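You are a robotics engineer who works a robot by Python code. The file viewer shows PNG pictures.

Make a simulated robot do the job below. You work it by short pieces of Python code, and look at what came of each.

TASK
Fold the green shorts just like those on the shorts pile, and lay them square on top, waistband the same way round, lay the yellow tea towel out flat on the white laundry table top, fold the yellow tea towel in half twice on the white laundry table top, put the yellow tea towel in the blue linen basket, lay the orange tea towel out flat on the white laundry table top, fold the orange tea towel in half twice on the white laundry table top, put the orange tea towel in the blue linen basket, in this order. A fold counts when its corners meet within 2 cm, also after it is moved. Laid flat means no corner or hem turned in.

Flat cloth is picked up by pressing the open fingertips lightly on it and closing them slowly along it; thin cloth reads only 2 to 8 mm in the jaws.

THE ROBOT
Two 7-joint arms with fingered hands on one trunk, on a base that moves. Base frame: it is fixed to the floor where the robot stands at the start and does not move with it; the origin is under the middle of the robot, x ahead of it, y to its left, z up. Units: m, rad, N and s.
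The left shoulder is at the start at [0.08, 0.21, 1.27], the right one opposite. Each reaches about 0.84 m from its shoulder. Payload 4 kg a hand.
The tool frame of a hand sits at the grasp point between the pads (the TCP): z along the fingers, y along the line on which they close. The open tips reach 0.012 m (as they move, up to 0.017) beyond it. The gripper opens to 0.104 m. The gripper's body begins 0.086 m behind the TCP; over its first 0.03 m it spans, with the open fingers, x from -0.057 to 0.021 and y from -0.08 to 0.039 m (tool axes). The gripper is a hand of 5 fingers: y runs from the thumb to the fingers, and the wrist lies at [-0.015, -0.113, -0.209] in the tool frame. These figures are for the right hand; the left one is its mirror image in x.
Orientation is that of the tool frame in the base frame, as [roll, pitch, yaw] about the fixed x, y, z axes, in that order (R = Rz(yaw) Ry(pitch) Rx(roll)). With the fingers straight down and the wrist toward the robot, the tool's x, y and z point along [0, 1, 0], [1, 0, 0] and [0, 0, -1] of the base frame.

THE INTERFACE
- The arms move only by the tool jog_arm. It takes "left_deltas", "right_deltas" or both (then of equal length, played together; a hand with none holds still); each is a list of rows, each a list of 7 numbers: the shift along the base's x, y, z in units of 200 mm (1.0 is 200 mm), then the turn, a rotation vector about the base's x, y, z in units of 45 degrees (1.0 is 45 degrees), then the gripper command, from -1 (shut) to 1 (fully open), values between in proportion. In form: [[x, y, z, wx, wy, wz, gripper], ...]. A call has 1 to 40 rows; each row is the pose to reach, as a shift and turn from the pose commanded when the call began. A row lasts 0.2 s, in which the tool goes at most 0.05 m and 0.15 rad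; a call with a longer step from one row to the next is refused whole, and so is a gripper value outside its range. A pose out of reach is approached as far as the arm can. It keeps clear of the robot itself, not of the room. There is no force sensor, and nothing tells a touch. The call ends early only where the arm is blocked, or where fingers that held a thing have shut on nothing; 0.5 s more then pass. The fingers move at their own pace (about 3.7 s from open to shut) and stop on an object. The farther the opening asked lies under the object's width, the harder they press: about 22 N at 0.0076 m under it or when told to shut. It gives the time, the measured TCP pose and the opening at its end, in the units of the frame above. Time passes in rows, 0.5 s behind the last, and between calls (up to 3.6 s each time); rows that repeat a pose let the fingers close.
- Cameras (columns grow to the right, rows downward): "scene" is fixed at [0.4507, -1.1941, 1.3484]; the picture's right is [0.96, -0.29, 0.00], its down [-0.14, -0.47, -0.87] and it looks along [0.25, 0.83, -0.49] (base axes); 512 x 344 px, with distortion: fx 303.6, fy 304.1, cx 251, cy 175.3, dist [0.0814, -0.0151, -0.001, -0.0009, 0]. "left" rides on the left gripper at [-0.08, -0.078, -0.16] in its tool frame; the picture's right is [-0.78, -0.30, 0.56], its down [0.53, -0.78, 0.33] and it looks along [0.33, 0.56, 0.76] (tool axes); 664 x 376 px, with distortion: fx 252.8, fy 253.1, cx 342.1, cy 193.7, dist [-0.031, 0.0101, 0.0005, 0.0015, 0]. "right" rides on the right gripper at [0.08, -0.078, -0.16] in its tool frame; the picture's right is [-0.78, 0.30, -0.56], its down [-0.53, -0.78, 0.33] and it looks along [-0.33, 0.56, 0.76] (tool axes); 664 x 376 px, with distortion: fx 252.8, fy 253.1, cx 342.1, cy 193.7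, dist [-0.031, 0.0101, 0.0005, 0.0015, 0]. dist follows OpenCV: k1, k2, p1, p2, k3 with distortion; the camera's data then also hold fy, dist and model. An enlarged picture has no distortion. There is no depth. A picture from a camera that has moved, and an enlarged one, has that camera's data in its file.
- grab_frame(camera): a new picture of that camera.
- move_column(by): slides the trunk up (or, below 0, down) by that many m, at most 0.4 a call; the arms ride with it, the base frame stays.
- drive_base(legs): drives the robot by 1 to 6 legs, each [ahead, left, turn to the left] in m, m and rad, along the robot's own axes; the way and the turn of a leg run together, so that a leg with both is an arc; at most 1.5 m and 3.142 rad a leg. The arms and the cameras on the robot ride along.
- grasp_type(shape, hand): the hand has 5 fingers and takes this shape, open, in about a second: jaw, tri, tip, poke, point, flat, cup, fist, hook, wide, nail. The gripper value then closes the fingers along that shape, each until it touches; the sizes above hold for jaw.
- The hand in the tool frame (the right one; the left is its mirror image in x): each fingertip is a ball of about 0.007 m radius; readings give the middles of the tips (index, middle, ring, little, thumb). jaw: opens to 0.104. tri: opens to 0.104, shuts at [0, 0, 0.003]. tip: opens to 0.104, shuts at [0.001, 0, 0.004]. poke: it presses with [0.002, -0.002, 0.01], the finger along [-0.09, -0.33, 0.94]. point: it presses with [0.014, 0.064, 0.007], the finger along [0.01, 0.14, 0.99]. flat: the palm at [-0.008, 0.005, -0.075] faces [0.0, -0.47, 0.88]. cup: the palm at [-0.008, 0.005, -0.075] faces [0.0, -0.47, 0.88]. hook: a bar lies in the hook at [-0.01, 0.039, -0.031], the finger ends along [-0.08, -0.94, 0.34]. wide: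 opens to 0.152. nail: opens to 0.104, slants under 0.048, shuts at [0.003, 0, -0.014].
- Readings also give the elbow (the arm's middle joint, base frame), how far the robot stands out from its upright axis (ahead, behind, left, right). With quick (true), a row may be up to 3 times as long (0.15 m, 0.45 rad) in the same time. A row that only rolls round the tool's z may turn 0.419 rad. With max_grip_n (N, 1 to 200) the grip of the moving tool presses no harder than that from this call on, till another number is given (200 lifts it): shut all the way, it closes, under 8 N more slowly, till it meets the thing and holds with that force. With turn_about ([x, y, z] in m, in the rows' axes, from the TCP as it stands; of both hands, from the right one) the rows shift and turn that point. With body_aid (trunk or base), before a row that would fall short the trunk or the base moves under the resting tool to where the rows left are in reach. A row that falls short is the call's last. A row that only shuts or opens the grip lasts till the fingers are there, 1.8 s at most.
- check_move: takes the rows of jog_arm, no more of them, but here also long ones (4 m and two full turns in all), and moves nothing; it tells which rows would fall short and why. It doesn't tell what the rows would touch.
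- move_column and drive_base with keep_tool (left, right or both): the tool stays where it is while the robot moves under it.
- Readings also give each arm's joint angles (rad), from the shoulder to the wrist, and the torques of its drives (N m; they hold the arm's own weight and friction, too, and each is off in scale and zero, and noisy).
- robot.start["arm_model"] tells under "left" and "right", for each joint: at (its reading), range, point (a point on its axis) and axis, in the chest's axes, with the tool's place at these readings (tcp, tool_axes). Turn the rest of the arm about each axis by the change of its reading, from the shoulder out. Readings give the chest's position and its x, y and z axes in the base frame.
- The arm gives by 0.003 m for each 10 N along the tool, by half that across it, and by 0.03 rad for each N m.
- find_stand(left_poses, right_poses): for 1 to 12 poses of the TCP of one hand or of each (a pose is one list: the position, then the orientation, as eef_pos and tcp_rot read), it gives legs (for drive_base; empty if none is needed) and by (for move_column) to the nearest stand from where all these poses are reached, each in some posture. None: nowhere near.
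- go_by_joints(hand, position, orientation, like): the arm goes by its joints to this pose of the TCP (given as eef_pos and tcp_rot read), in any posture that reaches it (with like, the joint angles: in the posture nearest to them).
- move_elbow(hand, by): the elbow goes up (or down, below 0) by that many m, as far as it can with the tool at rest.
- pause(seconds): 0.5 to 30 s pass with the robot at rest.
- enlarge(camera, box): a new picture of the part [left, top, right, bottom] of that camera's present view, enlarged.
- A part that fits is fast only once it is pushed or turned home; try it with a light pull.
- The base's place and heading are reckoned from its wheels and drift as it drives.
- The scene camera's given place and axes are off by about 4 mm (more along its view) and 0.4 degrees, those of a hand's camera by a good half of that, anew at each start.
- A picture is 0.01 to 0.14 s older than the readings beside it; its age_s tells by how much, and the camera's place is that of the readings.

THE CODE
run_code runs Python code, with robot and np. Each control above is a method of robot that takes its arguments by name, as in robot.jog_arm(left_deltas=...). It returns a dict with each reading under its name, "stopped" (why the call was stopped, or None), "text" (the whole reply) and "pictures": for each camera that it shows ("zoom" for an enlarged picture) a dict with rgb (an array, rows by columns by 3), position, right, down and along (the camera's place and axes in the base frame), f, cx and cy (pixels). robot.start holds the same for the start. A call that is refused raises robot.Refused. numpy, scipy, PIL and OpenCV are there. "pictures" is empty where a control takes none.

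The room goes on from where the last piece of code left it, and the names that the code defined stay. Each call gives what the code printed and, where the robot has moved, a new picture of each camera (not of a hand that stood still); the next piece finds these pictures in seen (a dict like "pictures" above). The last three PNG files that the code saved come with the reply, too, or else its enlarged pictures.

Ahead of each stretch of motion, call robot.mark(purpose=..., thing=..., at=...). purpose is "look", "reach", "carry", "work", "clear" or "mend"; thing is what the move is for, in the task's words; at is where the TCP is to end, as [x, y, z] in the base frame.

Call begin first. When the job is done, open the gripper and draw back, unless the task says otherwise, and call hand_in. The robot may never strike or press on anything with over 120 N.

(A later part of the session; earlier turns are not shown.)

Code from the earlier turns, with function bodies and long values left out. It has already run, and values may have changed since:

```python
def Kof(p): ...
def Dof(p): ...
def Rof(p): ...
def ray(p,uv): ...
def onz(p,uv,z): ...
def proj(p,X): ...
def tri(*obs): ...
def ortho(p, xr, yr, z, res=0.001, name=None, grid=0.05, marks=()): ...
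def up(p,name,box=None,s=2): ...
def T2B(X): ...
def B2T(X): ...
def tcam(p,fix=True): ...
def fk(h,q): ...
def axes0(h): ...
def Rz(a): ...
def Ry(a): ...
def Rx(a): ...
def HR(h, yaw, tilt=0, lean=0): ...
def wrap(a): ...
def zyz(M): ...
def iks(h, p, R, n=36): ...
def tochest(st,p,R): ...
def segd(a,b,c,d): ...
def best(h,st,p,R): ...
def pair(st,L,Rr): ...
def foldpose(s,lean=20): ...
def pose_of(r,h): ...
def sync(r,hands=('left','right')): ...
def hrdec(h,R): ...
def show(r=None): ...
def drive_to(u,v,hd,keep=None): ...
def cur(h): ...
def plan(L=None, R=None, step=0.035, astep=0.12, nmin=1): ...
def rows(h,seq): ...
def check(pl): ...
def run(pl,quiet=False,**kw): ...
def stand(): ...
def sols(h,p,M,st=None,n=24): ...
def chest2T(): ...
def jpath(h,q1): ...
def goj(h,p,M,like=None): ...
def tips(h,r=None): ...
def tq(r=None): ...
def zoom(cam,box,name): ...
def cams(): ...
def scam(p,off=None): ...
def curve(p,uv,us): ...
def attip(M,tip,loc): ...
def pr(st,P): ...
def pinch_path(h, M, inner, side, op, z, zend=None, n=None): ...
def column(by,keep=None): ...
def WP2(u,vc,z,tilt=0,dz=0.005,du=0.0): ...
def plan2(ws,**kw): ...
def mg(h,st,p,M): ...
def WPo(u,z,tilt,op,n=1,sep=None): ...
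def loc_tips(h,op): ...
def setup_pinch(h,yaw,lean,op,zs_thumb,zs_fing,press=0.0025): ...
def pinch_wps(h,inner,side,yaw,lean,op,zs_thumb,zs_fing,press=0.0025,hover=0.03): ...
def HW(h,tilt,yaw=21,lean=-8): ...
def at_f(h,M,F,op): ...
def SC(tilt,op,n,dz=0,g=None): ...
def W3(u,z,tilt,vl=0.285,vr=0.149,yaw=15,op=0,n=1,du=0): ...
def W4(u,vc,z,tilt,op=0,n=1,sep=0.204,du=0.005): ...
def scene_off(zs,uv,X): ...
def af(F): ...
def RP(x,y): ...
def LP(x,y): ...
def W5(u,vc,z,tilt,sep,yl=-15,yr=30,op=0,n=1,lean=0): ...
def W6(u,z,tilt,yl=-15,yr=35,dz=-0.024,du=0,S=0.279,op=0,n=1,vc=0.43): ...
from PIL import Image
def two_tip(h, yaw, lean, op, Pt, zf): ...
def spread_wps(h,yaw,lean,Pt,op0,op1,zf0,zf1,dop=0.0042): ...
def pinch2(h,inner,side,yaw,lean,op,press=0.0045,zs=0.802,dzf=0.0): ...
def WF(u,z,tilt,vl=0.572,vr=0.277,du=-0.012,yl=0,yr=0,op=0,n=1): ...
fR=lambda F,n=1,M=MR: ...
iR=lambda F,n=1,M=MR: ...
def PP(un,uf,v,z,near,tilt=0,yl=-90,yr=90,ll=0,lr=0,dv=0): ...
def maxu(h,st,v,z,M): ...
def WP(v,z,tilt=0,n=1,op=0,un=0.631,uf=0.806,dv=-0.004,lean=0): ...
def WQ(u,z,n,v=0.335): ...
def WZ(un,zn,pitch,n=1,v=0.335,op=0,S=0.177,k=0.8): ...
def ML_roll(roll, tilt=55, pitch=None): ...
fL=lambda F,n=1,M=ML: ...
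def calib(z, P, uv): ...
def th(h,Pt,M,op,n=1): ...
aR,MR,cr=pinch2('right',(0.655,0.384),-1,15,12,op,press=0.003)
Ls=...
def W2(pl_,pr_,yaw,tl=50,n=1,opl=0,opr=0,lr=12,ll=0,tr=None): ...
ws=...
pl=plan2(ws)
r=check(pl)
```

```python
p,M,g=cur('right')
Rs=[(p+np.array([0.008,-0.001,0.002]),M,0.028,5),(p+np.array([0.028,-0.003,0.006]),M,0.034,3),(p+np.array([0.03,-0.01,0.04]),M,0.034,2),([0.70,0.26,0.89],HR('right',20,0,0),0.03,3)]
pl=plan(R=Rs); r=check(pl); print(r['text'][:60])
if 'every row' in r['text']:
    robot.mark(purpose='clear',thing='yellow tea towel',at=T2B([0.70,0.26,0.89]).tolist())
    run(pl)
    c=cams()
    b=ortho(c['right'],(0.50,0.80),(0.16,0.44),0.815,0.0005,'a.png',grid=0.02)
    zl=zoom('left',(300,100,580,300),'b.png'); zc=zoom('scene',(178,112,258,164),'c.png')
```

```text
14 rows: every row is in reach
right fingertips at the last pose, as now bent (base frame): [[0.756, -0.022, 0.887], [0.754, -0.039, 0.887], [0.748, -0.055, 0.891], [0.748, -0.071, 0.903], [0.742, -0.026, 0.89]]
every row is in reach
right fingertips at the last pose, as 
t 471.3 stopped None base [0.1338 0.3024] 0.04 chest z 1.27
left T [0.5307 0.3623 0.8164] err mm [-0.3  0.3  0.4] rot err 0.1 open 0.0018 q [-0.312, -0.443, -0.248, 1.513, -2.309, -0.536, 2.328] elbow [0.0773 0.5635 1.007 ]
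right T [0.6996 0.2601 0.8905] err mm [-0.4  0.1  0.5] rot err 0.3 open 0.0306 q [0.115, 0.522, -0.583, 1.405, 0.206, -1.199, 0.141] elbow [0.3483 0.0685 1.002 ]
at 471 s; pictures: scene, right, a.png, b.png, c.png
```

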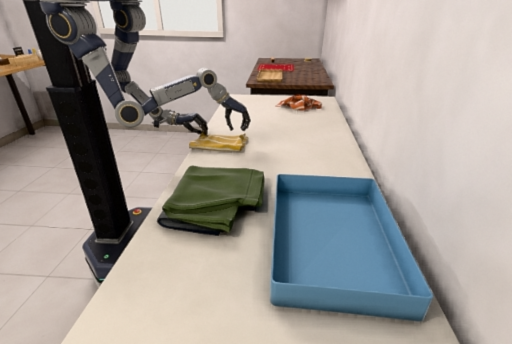

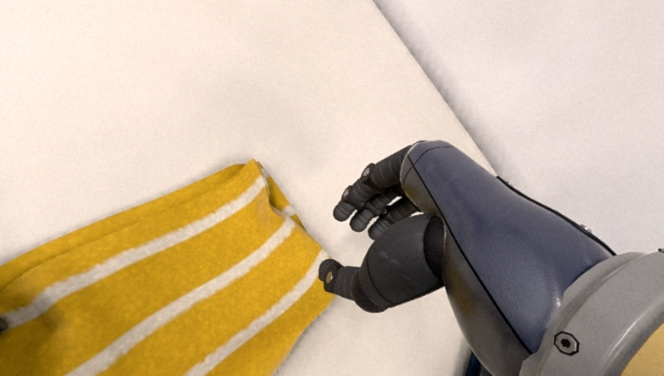

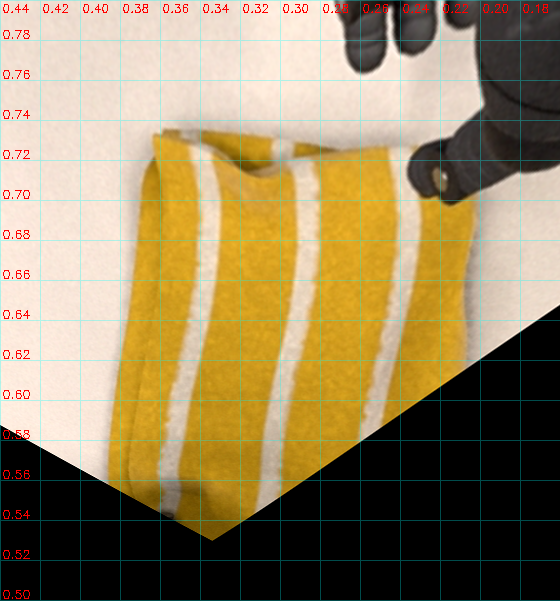

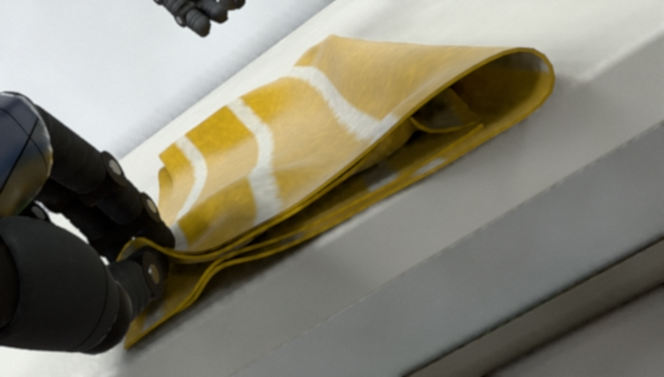

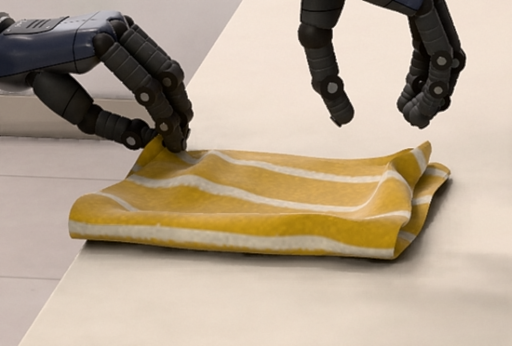

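```python
p,M,g=cur('left')
Pt=np.array([0.527,0.3625,0.8150])
MRp=HR('right',5,-12,0); op=0.03
fR=lambda F,n=1,M=MRp:(at_f('right',M,F,op),M,op,n)
Rs=[fR([0.685,0.318,0.86],4),fR([0.700,0.317,0.835],2),fR([0.712,0.316,0.8095],4),fR([0.712,0.316,0.8095]),fR([0.712,0.316,0.8095]),fR([0.712,0.316,0.8095]),fR([0.712,0.316,0.84],2),([0.66,0.27,0.90],HR('right',15,0,0),0.03,3)]
Ls=[(p,M,0),(p,M,0),(p,M,0),th('left',Pt,M,0.03,6),th('left',Pt+np.array([-0.045,0.008,0.0]),M,0.04,5),th('left',Pt+np.array([-0.075,0.012,0.0]),M,0.04,2),([0.47,0.38,0.85],HR('left',-8,38,0),0.04),([0.475,0.385,0.875],HR('left',-5,25,0),0.04)]
pl=plan(L=Ls,R=Rs); r=check(pl); print(r['text'][:60])
if 'every row' in r['text']:
    robot.mark(purpose='clear',thing='yellow tea towel',at=T2B([0.475,0.385,0.875]).tolist())
    run(pl)
    c=cams()
    a=ortho(c['left'],(0.46,0.78),(0.16,0.44),0.808,0.0005,None,grid=0.02)
    b=ortho(c['right'],(0.46,0.78),(0.16,0.44),0.81,0.0005,None,grid=0.02)
    Image.fromarray(np.hstack([a,b])).save('a.png')
    zl=zoom('left',(320,200,470,330),'b.png'); zc=zoom('scene',(182,120,252,160),'c.png')
```

```text
28 rows: every row is in reach
left fingertips at the last pose, as now bent (base frame): [[0.595, 0.165, 0.875], [0.597, 0.181, 0.876], [0.601, 0.197, 0.876], [0.605, 0.213, 0.888], [0.586, 0.174, 0.876]]
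right fingertips at the last pose, as now bent (base frame): [[0.736, 0.0, 0.897], [0.733, -0.017, 0.897], [0.731, -0.033, 0.901], [0.731, -0.048, 0.913], [0.69, 0.0, 0.898]]
every row is in reach
left fingertips at the last pose, as n
t 478.0 stopped None base [0.1338 0.3024] 0.04 chest z 1.2701
left T [0.4751 0.3853 0.8757] err mm [0.1 0.3 0.7] rot err 0.2 open 0.0396 q [-0.108, -0.681, -0.389, 2.039, -1.03, -0.471, 0.908] elbow [0.014  0.5437 1.049 ]
right T [0.6602 0.2698 0.9012] err mm [ 0.2 -0.2  1.2] rot err 0.1 open 0.0299 q [0.075, 0.422, -0.588, 1.573, 0.063, -1.3, 0.286] elbow [0.3224 0.0762 0.99  ]
at 478 s; pictures: scene, right, left, a.png, b.png, c.png
```

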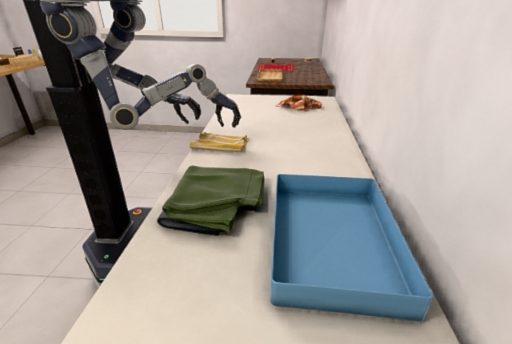

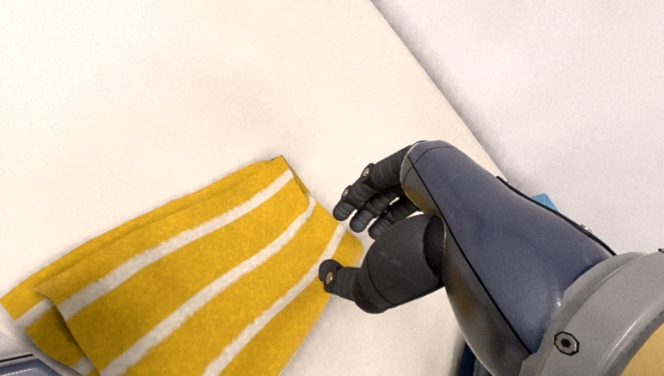

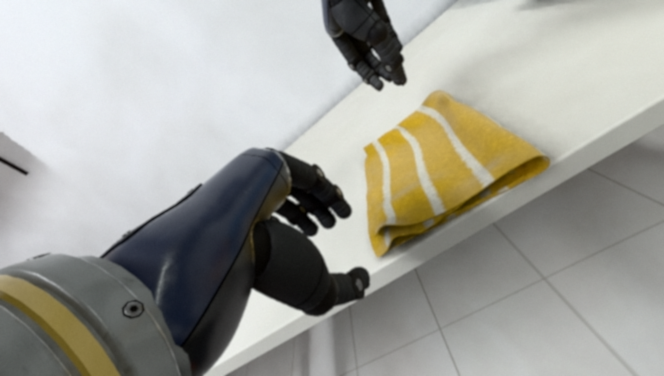

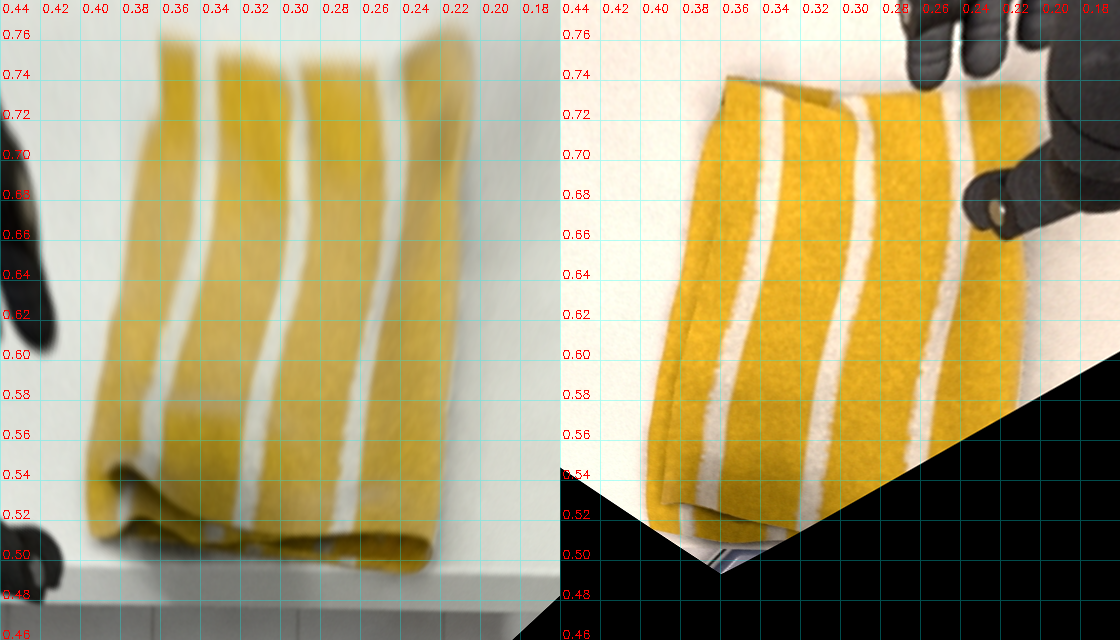

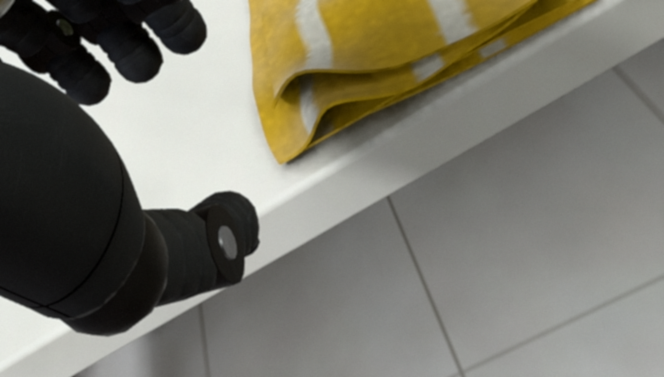

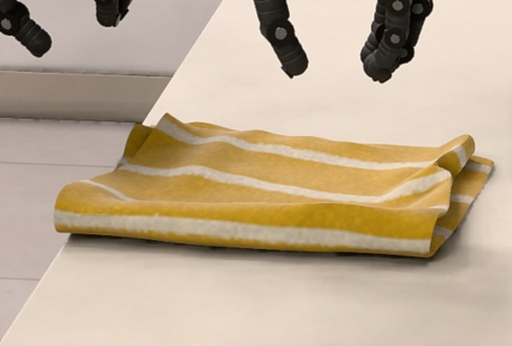

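```python
print('B',tri((zl,(275,95)),(c['right'],(37,290))))
print('A',onz(zl,(283,163),0.805),onz(c['right'],(1,300),0.805))
op=0.03; ML=HR('left',0,-10,0); MRp=HR('right',25,-12,0)
fL=lambda F,n=1,M=ML:(at_f('left',M,F,op),M,op,n)
fR=lambda F,n=1,M=MRp:(at_f('right',M,F,op),M,op,n)
P=[0.70,0.235]
Ls=[fL([0.565,0.376,0.86],6),fL([0.565,0.376,0.822],3),fL([0.556,0.377,0.8095],2),fL([0.524,0.381,0.8078],6),fL([0.524,0.381,0.8078],7),fL([0.524,0.381,0.83],2),([0.485,0.385,0.875],HR('left',0,10,0),0.035,3)]
Rs=[fR(P+[0.85]),fR(P+[0.8085],4),fR(P+[0.8085]),fR(P+[0.8085]),fR(P+[0.8085]),fR(P+[0.84]),([0.66,0.27,0.90],HR('right',15,0,0),0.03)]
pl=plan(L=Ls,R=Rs); r=check(pl); print(r['text'][:60])
if 'every row' in r['text']:
    robot.mark(purpose='work',thing='yellow tea towel',at=T2B(Ls[3][0]).tolist())
    run(pl)
    c=cams()
    a=ortho(c['left'],(0.46,0.78),(0.16,0.44),0.808,0.0005,None,grid=0.02)
    b=ortho(c['right'],(0.46,0.78),(0.16,0.44),0.81,0.0005,None,grid=0.02)
    Image.fromarray(np.hstack([a,b])).save('a.png')
    zl=zoom('left',(330,200,480,330),'b.png'); zc=zoom('scene',(182,120,252,160),'c.png')
```

```text
B (array([0.5301, 0.3842, 0.8198]), [0.0007, 0.0007])
A [0.5143 0.3944 0.805 ] [0.5155 0.3955 0.805 ]
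30 rows: every row is in reach
left fingertips at the last pose, as now bent (base frame): [[0.618, 0.154, 0.876], [0.625, 0.17, 0.876], [0.631, 0.186, 0.88], [0.636, 0.199, 0.892], [0.571, 0.181, 0.867]]
right fingertips at the last pose, as now bent (base frame): [[0.737, 0.0, 0.897], [0.733, -0.017, 0.897], [0.732, -0.033, 0.901], [0.731, -0.048, 0.913], [0.69, 0.0, 0.898]]
every row is in reach
left fingertips at the last pose, as n
t 484.5 stopped None base [0.1338 0.3024] 0.04 chest z 1.2698
left T [0.4844 0.3854 0.8753] err mm [-0.6  0.4  0.3] rot err 0.3 open 0.0352 q [-0.178, -0.415, -0.412, 2.089, -0.623, -1.011, 0.642] elbow [0.0801 0.5462 1.003 ]
right T [0.6601 0.27   0.9014] err mm [ 0.1 -0.   1.4] rot err 0.2 open 0.0292 q [0.087, 0.424, -0.602, 1.574, 0.066, -1.299, 0.295] elbow [0.3232 0.0743 0.99  ]
at 484 s; pictures: scene, left, a.png, b.png, c.png
```

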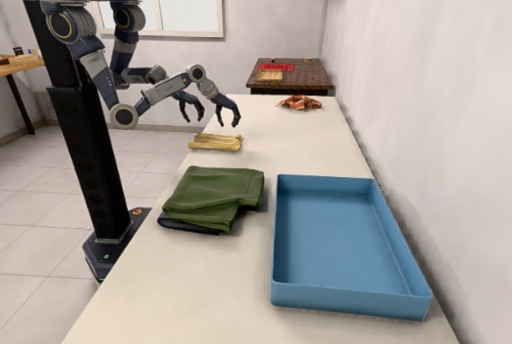

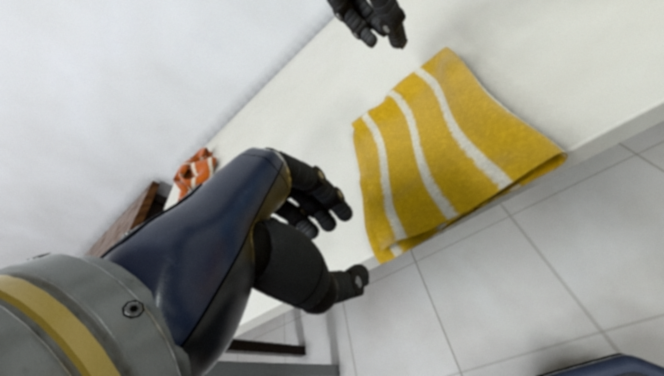

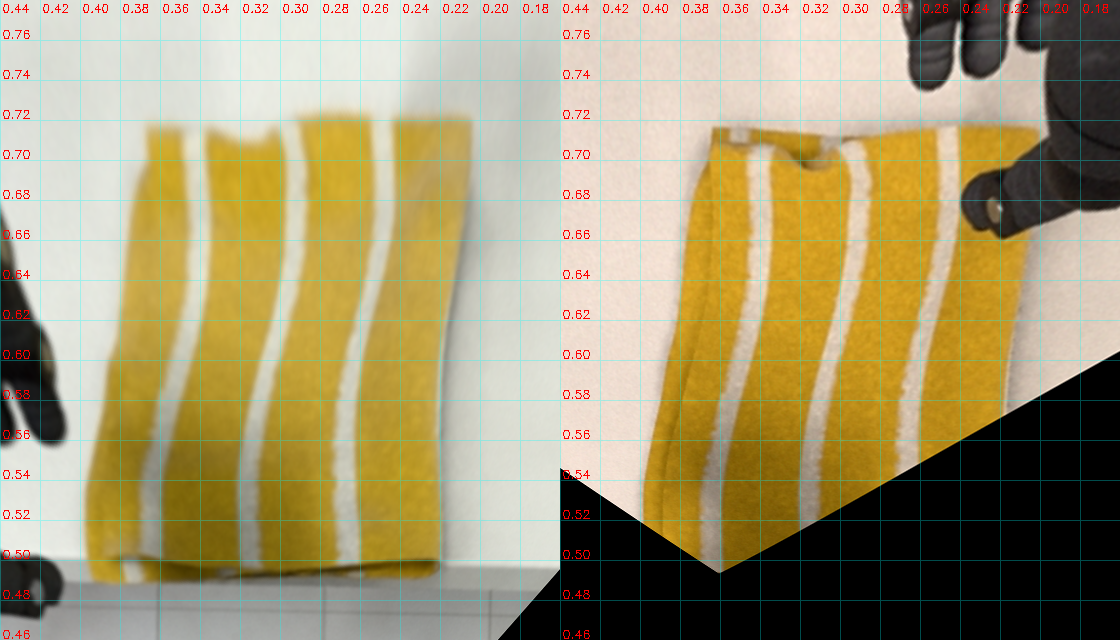

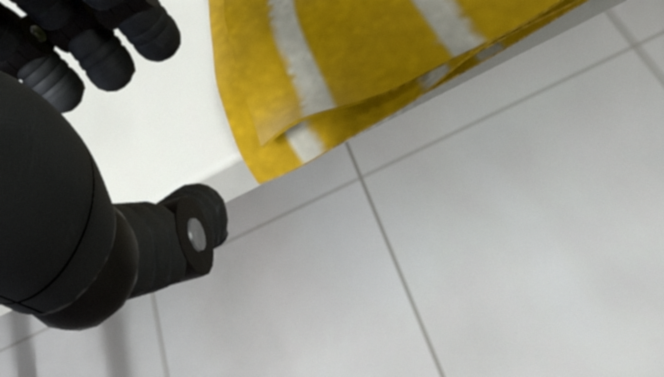

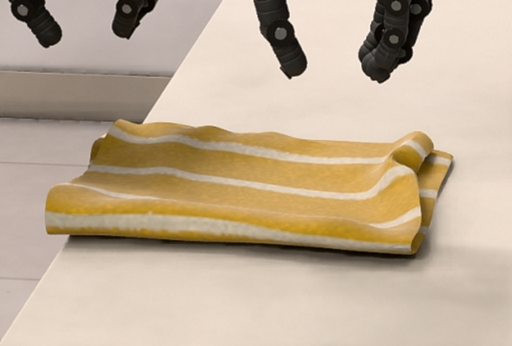

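```python
op=0.03; ML=HR('left',0,-10,0); MRp=HR('right',20,-12,0)
fL=lambda F,n=1,M=ML:(at_f('left',M,F,op),M,op,n)
fR=lambda F,n=1,M=MRp:(at_f('right',M,F,op),M,op,n)
Ls=[fL([0.520,0.378,0.835],4),fL([0.513,0.378,0.8085],4),fL([0.513,0.378,0.8085],2),fL([0.548,0.378,0.8085],7),fL([0.548,0.378,0.83],2),([0.50,0.385,0.865],HR('left',0,15,0),0.03,3)]
Rs=[fR([0.655,0.27,0.84]),fR([0.655,0.27,0.8085]),fR([0.655,0.27,0.8085]),fR([0.690,0.27,0.8085]),fR([0.690,0.27,0.83]),([0.63,0.25,0.885],HR('right',20,0,0),0.03)]
pl=plan(L=Ls,R=Rs); r=check(pl); print(r['text'][:60])
if 'every row' in r['text']:
    robot.mark(purpose='work',thing='yellow tea towel',at=T2B(Ls[3][0]).tolist())
    run(pl)
    c=cams()
    a=ortho(c['left'],(0.46,0.78),(0.16,0.44),0.808,0.0005,None,grid=0.02)
    b=ortho(c['right'],(0.46,0.78),(0.16,0.44),0.81,0.0005,None,grid=0.02)
    Image.fromarray(np.hstack([a,b])).save('a.png')
    zl=zoom('left',(340,190,460,290),'b.png'); zc=zoom('scene',(190,125,225,155),'c.png')
```

```text
23 rows: every row is in reach
left fingertips at the last pose, as now bent (base frame): [[0.629, 0.15, 0.867], [0.636, 0.166, 0.867], [0.642, 0.18, 0.872], [0.646, 0.195, 0.884], [0.587, 0.174, 0.856]]
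right fingertips at the last pose, as now bent (base frame): [[0.7, -0.005, 0.882], [0.699, -0.022, 0.882], [0.7, -0.038, 0.886], [0.701, -0.054, 0.898], [0.655, -0.009, 0.883]]
every row is in reach
left fingertips at the last pose, as n
t 489.9 stopped None base [0.1338 0.3024] 0.04 chest z 1.2702
left T [0.5    0.3857 0.8651] err mm [-0.   0.7  0.1] rot err 0.2 open 0.0317 q [-0.154, -0.443, -0.405, 2.019, -0.717, -0.845, 0.716] elbow [0.0723 0.5441 1.007 ]
right T [0.6304 0.2492 0.8863] err mm [ 0.4 -0.8  1.3] rot err 0.0 open 0.0294 q [0.201, 0.288, -0.621, 1.679, 0.105, -1.265, 0.112] elbow [0.2816 0.0701 0.978 ]
at 490 s; pictures: scene, right, left, a.png, b.png, c.png
```

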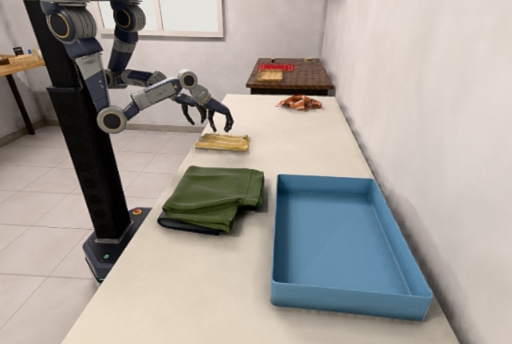

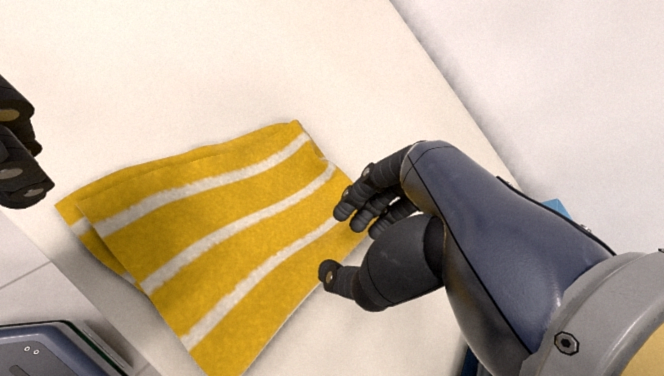

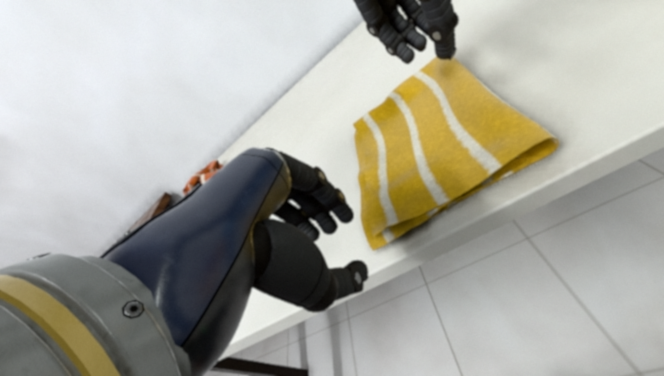

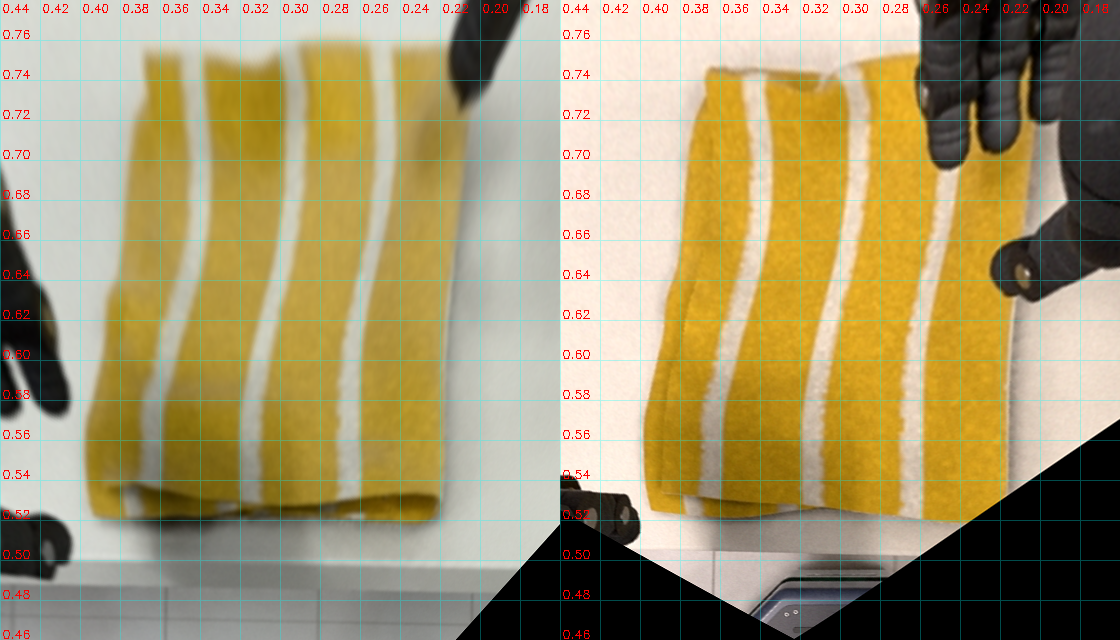

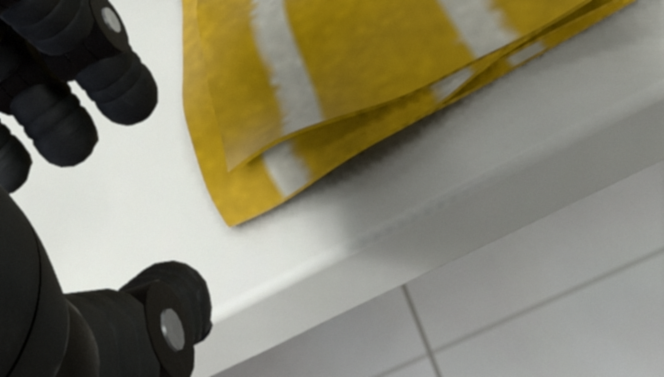

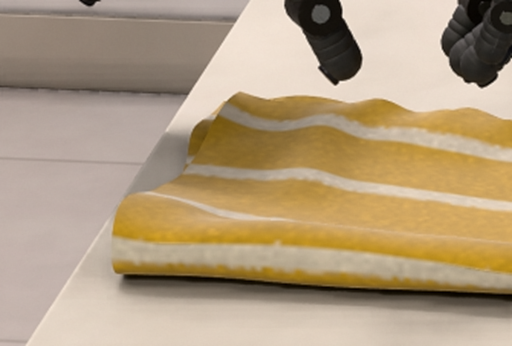

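```python
zr=zoom('right',(40,170,160,290),'a.png')
B=tri((zl,(228,172)),(c['right'],(74,203))); A=tri((zl,(231,227)),(c['right'],(55,205))); print(B,A,np.linalg.norm(A[0]-B[0]))
for st in((0.134,0.302,0,1.27),(0.10,0.31,0,1.27),(0.06,0.31,0,1.27)):
  for t in(50,65):
    print(st,t,[pr(st,((np.array([u,0.372,z]),HR('left',-20,t,0)),(np.array([u,0.245,z]),HR('right',20,t,0)))) for u,z in((0.45,0.78),(0.485,0.78),(0.485,0.812),(0.50,0.9))])
```

```text
(array([0.5334, 0.388 , 0.8128]), [0.0007, 0.0007]) (array([0.5254, 0.3962, 0.8025]), [0.0008, 0.0008]) 0.015396271856794779
(0.134, 0.302, 0, 1.27) 50 [(0.54, 0.54, 0.127), (0.5, 0.51, 0.127), (0.55, 0.6, 0.127), (0.5, 0.5, 0.127)]
(0.134, 0.302, 0, 1.27) 65 [(0.34, 0.38, 0.127), (0.28, 0.33, 0.127), (0.36, 0.37, 0.127), (0.5, 0.5, 0.127)]
(0.1, 0.31, 0, 1.27) 50 [(0.49, 0.48, 0.127), (0.46, 0.44, 0.127), (0.56, 0.54, 0.127), (0.55, 0.55, 0.127)]
(0.1, 0.31, 0, 1.27) 65 [(0.32, 0.31, 0.127), (0.27, 0.26, 0.127), (0.34, 0.34, 0.127), (0.45, 0.45, 0.127)]
(0.06, 0.31, 0, 1.27) 50 [(0.44, 0.42, 0.127), (0.36, 0.37, 0.127), (0.47, 0.45, 0.127), (0.62, 0.64, 0.127)]
(0.06, 0.31, 0, 1.27) 65 [(0.26, 0.25, 0.127), (0.19, 0.18, 0.127), (0.27, 0.26, 0.127), (0.39, 0.42, 0.127)]
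at 490 s; pictures: a.png
```

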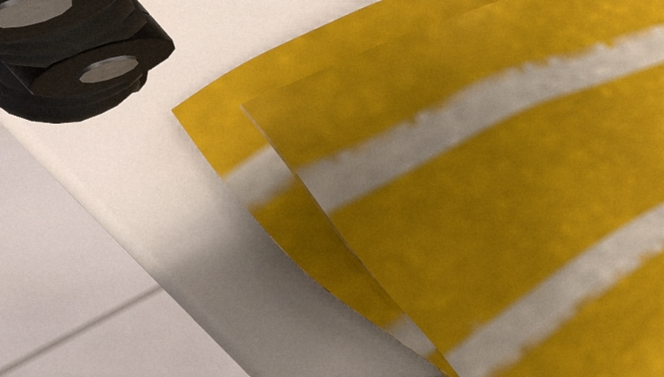

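```python
GL=HR('left',-20,55,0); GR=HR('right',20,55,0)
MRp=HR('right',15,-12,0); op=0.03
fR=lambda F,n=1,M=MRp:(at_f('right',M,F,op),M,op,n)
Ls=[([0.46,0.39,0.85],HR('left',-8,35,0),0.045),th('left',[0.432,0.39,0.775],GL,0.062,4)]
Rs=[fR([0.61,0.28,0.87]),fR([0.587,0.298,0.845])]
pl=plan(L=Ls,R=Rs); r=check(pl); print(r['text'][:60])
if 'every row' in r['text']:
    robot.mark(purpose='reach',thing='yellow tea towel',at=T2B(Ls[-1][0]).tolist())
    run(pl)
    c=cams()
    zl=zoom('left',(340,130,500,270),'b.png')
```

```text
8 rows: every row is in reach
left fingertips at the last pose, as now bent (base frame): [[0.57, 0.167, 0.824], [0.582, 0.179, 0.824], [0.591, 0.193, 0.827], [0.594, 0.21, 0.835], [0.555, 0.189, 0.788]]
right fingertips at the last pose, as now bent (base frame): [[0.658, 0.067, 0.846], [0.656, 0.05, 0.846], [0.656, 0.034, 0.85], [0.658, 0.018, 0.861], [0.614, 0.067, 0.856]]
every row is in reach
left fingertips at the last pose, as n
t 492.1 stopped None base [0.1338 0.3024] 0.04 chest z 1.2697
left T [0.4501 0.3843 0.8084] err mm [-0.4  1.   0.2] rot err 0.3 open 0.0598 q [-0.918, -0.604, -0.028, 1.384, -2.417, -0.984, 2.641] elbow [0.1009 0.6631 1.034 ]
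right T [0.564  0.3035 0.855 ] err mm [0.1 0.8 1. ] rot err 0.2 open 0.0294 q [0.0, 0.309, -0.682, 1.623, 0.014, -1.468, 0.442] elbow [0.2919 0.0819 0.979 ]
at 492 s; pictures: scene, right, left, b.png
```

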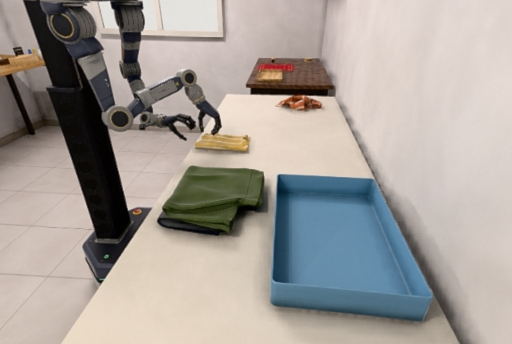

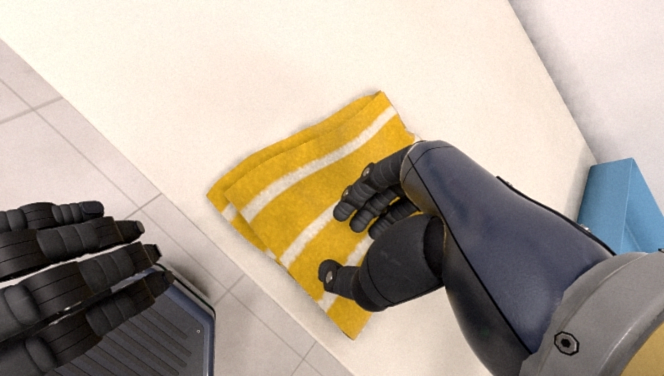

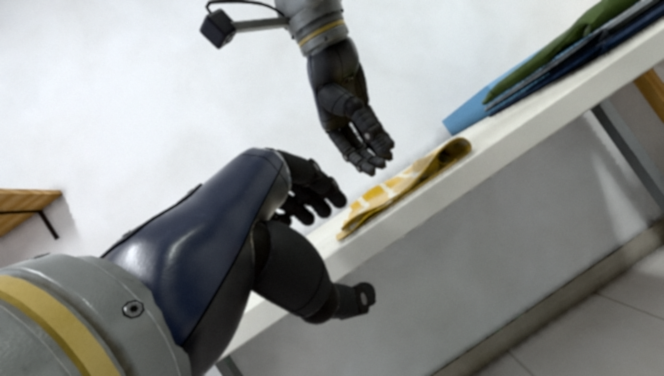

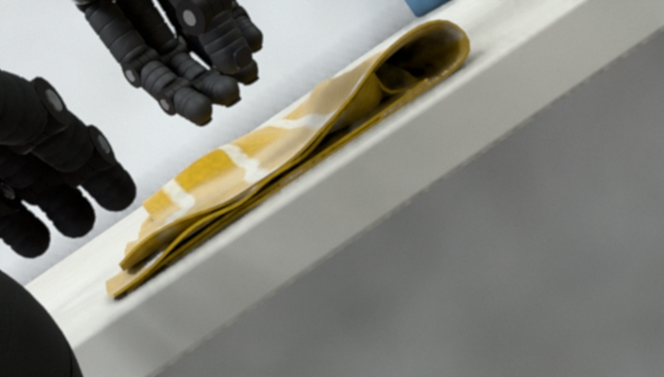

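```python
zl=zoom('left',(325,190,405,250),'b.png')
im=Image.open('b.png'); im=im.resize((im.width*2,im.height*2),Image.LANCZOS); im=Image.fromarray((255*(np.array(im)/255.)**0.6).astype(np.uint8)); im.save('b.png')
print(zl['position'])
```

```text
[0.2575 0.3695 0.8354]
at 492 s; pictures: b.png
```

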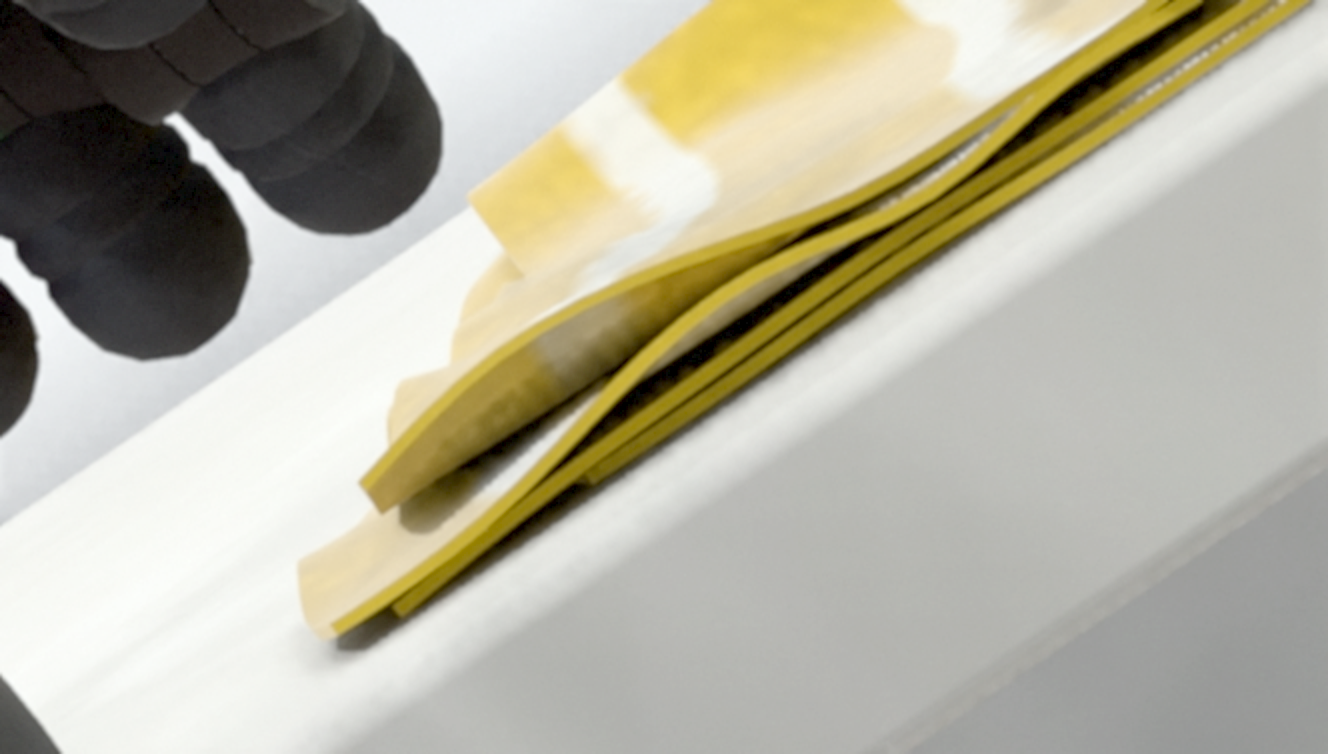

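```python
def onu(cam,uv,u):
    p=onz(cam,uv,0.0); o=cam['position']; d=p-o
    if d[0]*(u-o[0])<0: d=-d
    return o+d*(u-o[0])/d[0]
for k_,q in(('A',(335,632)),('D',(400,612)),('C',(590,483)),('B',(362,485))): print(k_,onu(zl,(q[0]/2,q[1]/2),0.528))
z2=zoom('left',(410,125,490,185),'a.png')
im=Image.open('a.png'); im=im.resize((im.width*2,im.height*2),Image.LANCZOS); im=Image.fromarray((255*(np.array(im)/255.)**0.55).astype(np.uint8)); im.save('a.png')
```

```text
A [0.528  0.3974 0.802 ]
D [0.528  0.3919 0.8003]
C [0.528  0.3724 0.8002]
B [0.528  0.3885 0.811 ]
at 492 s; pictures: a.png
```

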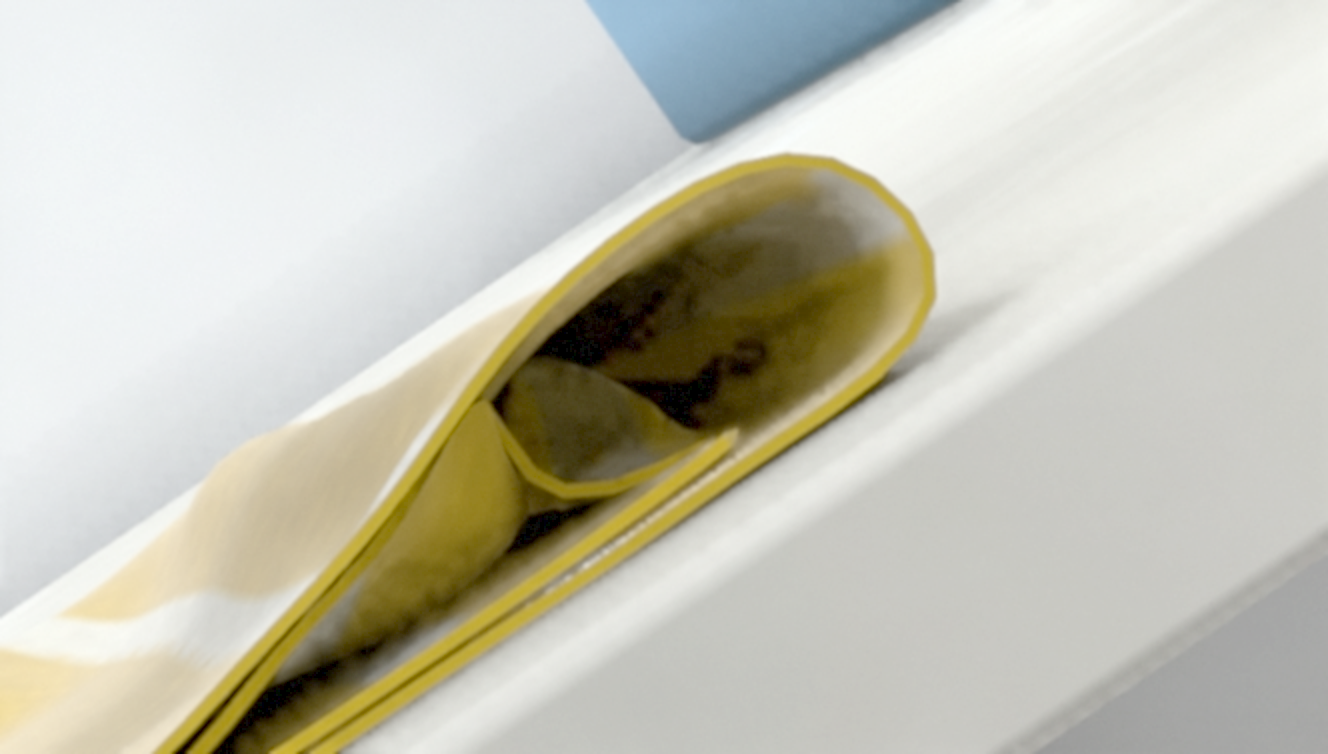

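```python
print(onu(z2,(935/2,275/2),0.526),onu(z2,(735/2,435/2),0.526))
op=0.03; ML=HR('left',-40,-10,10); MRp=HR('right',40,-10,10)
iL=lambda F,n=1,M=ML:(np.array(F)-M@loc_tips('left',op)[0],M,op,n)
iR=lambda F,n=1,M=MRp:(np.array(F)-M@loc_tips('right',op)[0],M,op,n)
P=[0.538,0.2265]
Ls=[([0.455,0.40,0.85],HR('left',-28,35,0),0.045),iL([0.535,0.389,0.84],6),iL([0.535,0.389,0.822],2),iL([0.535,0.388,0.8075],3),iL([0.535,0.373,0.8075],5),iL([0.535,0.373,0.8075],3),iL([0.535,0.373,0.835],2),([0.465,0.39,0.85],HR('left',-28,30,0),0.045),th('left',[0.432,0.385,0.775],GL,0.062,4)]
Rs=[iR([0.57,0.25,0.86]),iR(P+[0.835]),iR(P+[0.8068],3),iR(P+[0.8068]),iR(P+[0.8068]),iR(P+[0.8068]),iR(P+[0.835]),fR([0.58,0.26,0.86],1,HR('right',25,-12,0)),fR([0.587,0.298,0.845],1,HR('right',15,-12,0))]
pl=plan(L=Ls,R=Rs); r=check(pl); print(r['text'][:160])
if 'every row' in r['text']:
    robot.mark(purpose='mend',thing='yellow tea towel',at=T2B(Ls[4][0]).tolist())
    run(pl)
    c=cams()
    def gam(n,g=0.6,s=2):
        im=Image.open(n); im=im.resize((im.width*s,im.height*s),Image.LANCZOS); Image.fromarray((255*(np.array(im)/255.)**g).astype(np.uint8)).save(n)
    zr=zoom('right',(180,140,320,280),'a.png')
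    z2=zoom('left',(340,125,500,255),'c.png'); gam('c.png')
    zl=zoom('left',(325,190,405,250),'b.png'); gam('b.png')
```

```text
[0.526  0.2234 0.8047] [0.526  0.2454 0.803 ]
39 rows: left hand would fall short: row 10, 11, 12, 13, 14, 15, 16, 17, 18, 19, 20, 21, 22, 23, 24, 25, 26, 27, 28, 29, 30, 31 (row 10: joint 5 at its end (1 is at the shoulder); short by 0.008 m and 0.087 rad; another posture of the arm reaches the last pose; with body_aid the robot looks for a place from which the rows are in reach)
left fingertips at the last pose, as now bent (base frame): [[0.575, 0.156, 0.836], [0.587, 0.169, 0.837], [0.596, 0.183, 0.839], [0.599, 0.2, 0.848], [0.547, 0.192, 0.775]]
right fingertips at the last pose, as now bent (base frame): [[0.658, 0.067, 0.846], [0.656, 0.05, 0.846], [0.656, 0.034, 0.85], [0.658, 0.018, 0.861], [0.614, 0.067, 0.856]]
left hand would fall short: row 10, 11, 12, 13, 14, 15, 16, 17, 18, 19, 20, 21, 22, 23, 24, 25, 26, 27, 28, 29, 30, 31 (row 10: joint 5 at its end (1 is at the
at 492 s; pictures: scene
```

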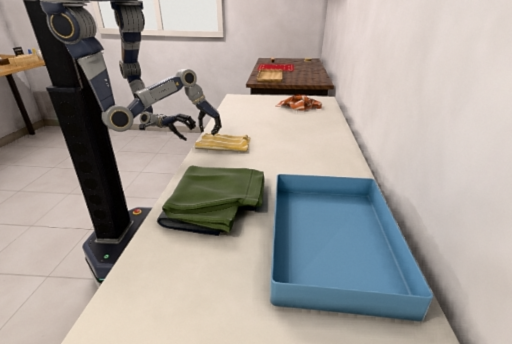

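```python
P=[0.538,0.2295]
Ls=[([0.46,0.39,0.85],HR('left',-4,35,0),0.045),([0.49,0.39,0.86],HR('left',-5,10,3),0.035),iL([0.535,0.389,0.84],3),iL([0.535,0.389,0.822],2),iL([0.535,0.388,0.8075],3),iL([0.535,0.373,0.8075],5),iL([0.535,0.373,0.8075],3),iL([0.535,0.373,0.835],2)]
Rs=[iR([0.57,0.25,0.86]),iR(P+[0.85]),iR(P+[0.835]),iR(P+[0.8068],3),iR(P+[0.8068]),iR(P+[0.8068]),iR(P+[0.8068]),iR(P+[0.835])]
Lb=[([0.485,0.39,0.86],HR('left',-5,10,3),0.035),([0.46,0.39,0.85],HR('left',-4,35,0),0.045),th('left',[0.432,0.385,0.775],GL,0.062,4)]
Rb=[fR([0.57,0.25,0.86],1,HR('right',30,-12,4)),fR([0.58,0.28,0.855],1,HR('right',20,-12,0)),fR([0.587,0.298,0.845],1,HR('right',15,-12,0))]
pl=plan(L=Ls,R=Rs); r=check(pl); print(r['text'][:260])
def gam(n,g=0.6,s=2):
    im=Image.open(n); im=im.resize((im.width*s,im.height*s),Image.LANCZOS); Image.fromarray((255*(np.array(im)/255.)**g).astype(np.uint8)).save(n)
if 'every row' in r['text']:
    robot.mark(purpose='mend',thing='yellow tea towel',at=T2B(Ls[5][0]).tolist())
    run(pl)
    zl=zoom('left',(300,180,440,300),'b.png'); zr=zoom('right',(100,100,400,320),'a.png')
```

```text
31 rows: every row is in reach
left fingertips at the last pose, as now bent (base frame): [[0.643, 0.128, 0.833], [0.659, 0.134, 0.835], [0.674, 0.14, 0.842], [0.686, 0.142, 0.856], [0.615, 0.197, 0.848]]
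right fingertips at the last pose, as now bent (base frame): [[0.584, 0.006, 0.836], [0.59, -0.01, 0.839], [0.596, -0.024, 0.845], [0.605, -0.035, 0.859], [0.544, -0.013, 0.846]]
every row is in reach
left fingertips at the last pose, as now bent (base frame): [[0.643, 0.128, 0.833], [0.659, 0.134, 0.835], [0.674, 0.14, 0.842], [0.686, 0.142, 0.856], [0.615, 0.197, 0.848]]
right fingertips at the last pose, as now bent (base frame): [[
t 498.7 stopped None base [0.1338 0.3024] 0.04 chest z 1.2696
left T [0.5219 0.3915 0.8438] err mm [-0.1  0.8 -0. ] rot err 0.2 open 0.0315 q [-0.278, -0.044, -0.098, 1.881, 0.007, -1.34, -0.398] elbow [0.1839 0.5254 0.971 ]
right T [0.5245 0.2116 0.8444] err mm [-0.5 -0.2  0.6] rot err 0.1 open 0.0294 q [0.295, -0.056, -0.611, 1.885, 0.014, -1.342, -0.457] elbow [0.181  0.0934 0.971 ]
at 499 s; pictures: scene, right, left, b.png, a.png
```

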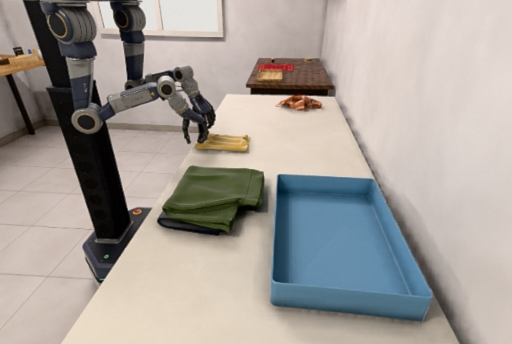

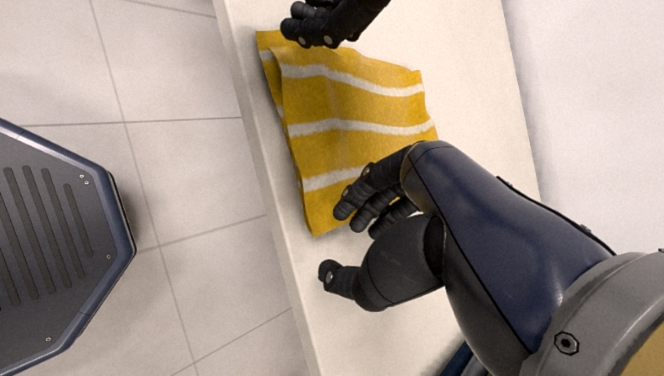

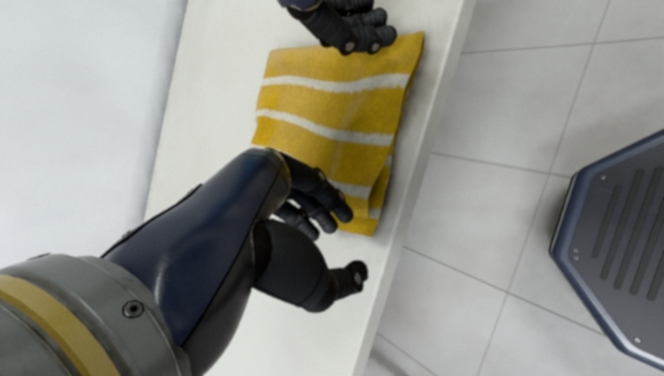

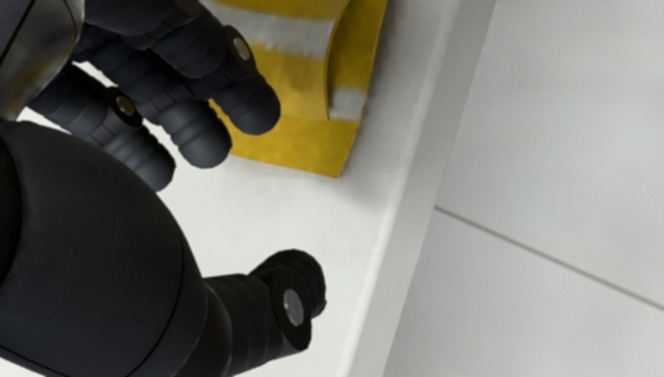

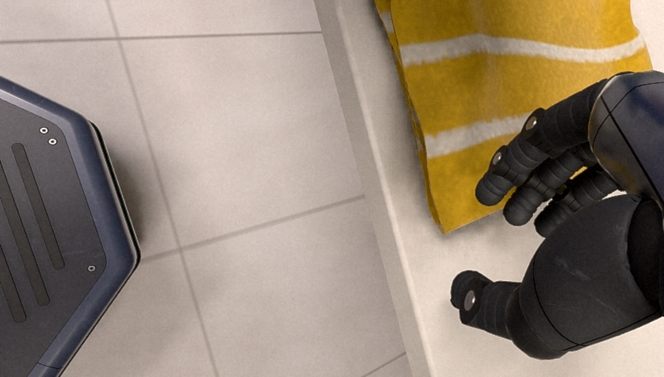

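```python
c=cams()
zr=zoom('right',(230,15,330,85),'a.png')
print('A',tri((zl,(339,178)),(c['right'],(256,31))),'B',tri((zl,(329,121)),(c['right'],(270,48))))
print('wrap',tri((c['left'],(424,31)),(c['right'],(313,237))))
```

```text
A (array([0.5204, 0.3894, 0.8117]), [0.0012, 0.0012]) B (array([0.5277, 0.3754, 0.8133]), [0.0016, 0.0016])
wrap (array([0.5245, 0.2136, 0.8093]), [0.0004, 0.0004])
at 499 s; pictures: a.png
```

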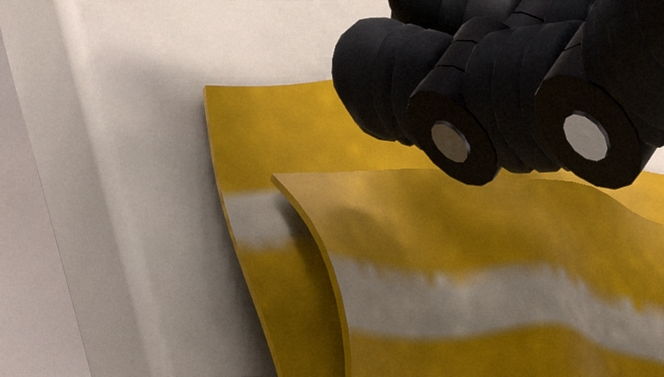

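```python
pl=plan(L=Lb,R=Rb); r=check(pl); print(r['text'][:60])
if 'every row' in r['text']:
    robot.mark(purpose='reach',thing='yellow tea towel',at=T2B(Lb[-1][0]).tolist())
    run(pl)
    c=cams()
    z2=zoom('left',(410,125,490,185),'c.png'); gam('c.png')
    zl=zoom('left',(325,190,405,250),'b.png'); gam('b.png')
```

```text
14 rows: every row is in reach
left fingertips at the last pose, as now bent (base frame): [[0.568, 0.162, 0.824], [0.58, 0.175, 0.824], [0.589, 0.188, 0.827], [0.592, 0.205, 0.836], [0.553, 0.184, 0.788]]
right fingertips at the last pose, as now bent (base frame): [[0.658, 0.067, 0.846], [0.656, 0.05, 0.846], [0.656, 0.034, 0.85], [0.658, 0.018, 0.861], [0.614, 0.067, 0.856]]
every row is in reach
left fingertips at the last pose, as n
t 501.9 stopped None base [0.1338 0.3024] 0.04 chest z 1.2696
left T [0.4504 0.3792 0.8079] err mm [-0.2  1.  -0.3] rot err 0.3 open 0.0612 q [-0.913, -0.59, -0.044, 1.381, -2.398, -0.99, 2.621] elbow [0.103  0.6607 1.031 ]
right T [0.564  0.3027 0.8549] err mm [ 0.1 -0.   0.9] rot err 0.3 open 0.0294 q [0.033, 0.319, -0.728, 1.623, 0.023, -1.471, 0.456] elbow [0.2952 0.079  0.98  ]
at 502 s; pictures: scene, right, left, c.png, b.png
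```

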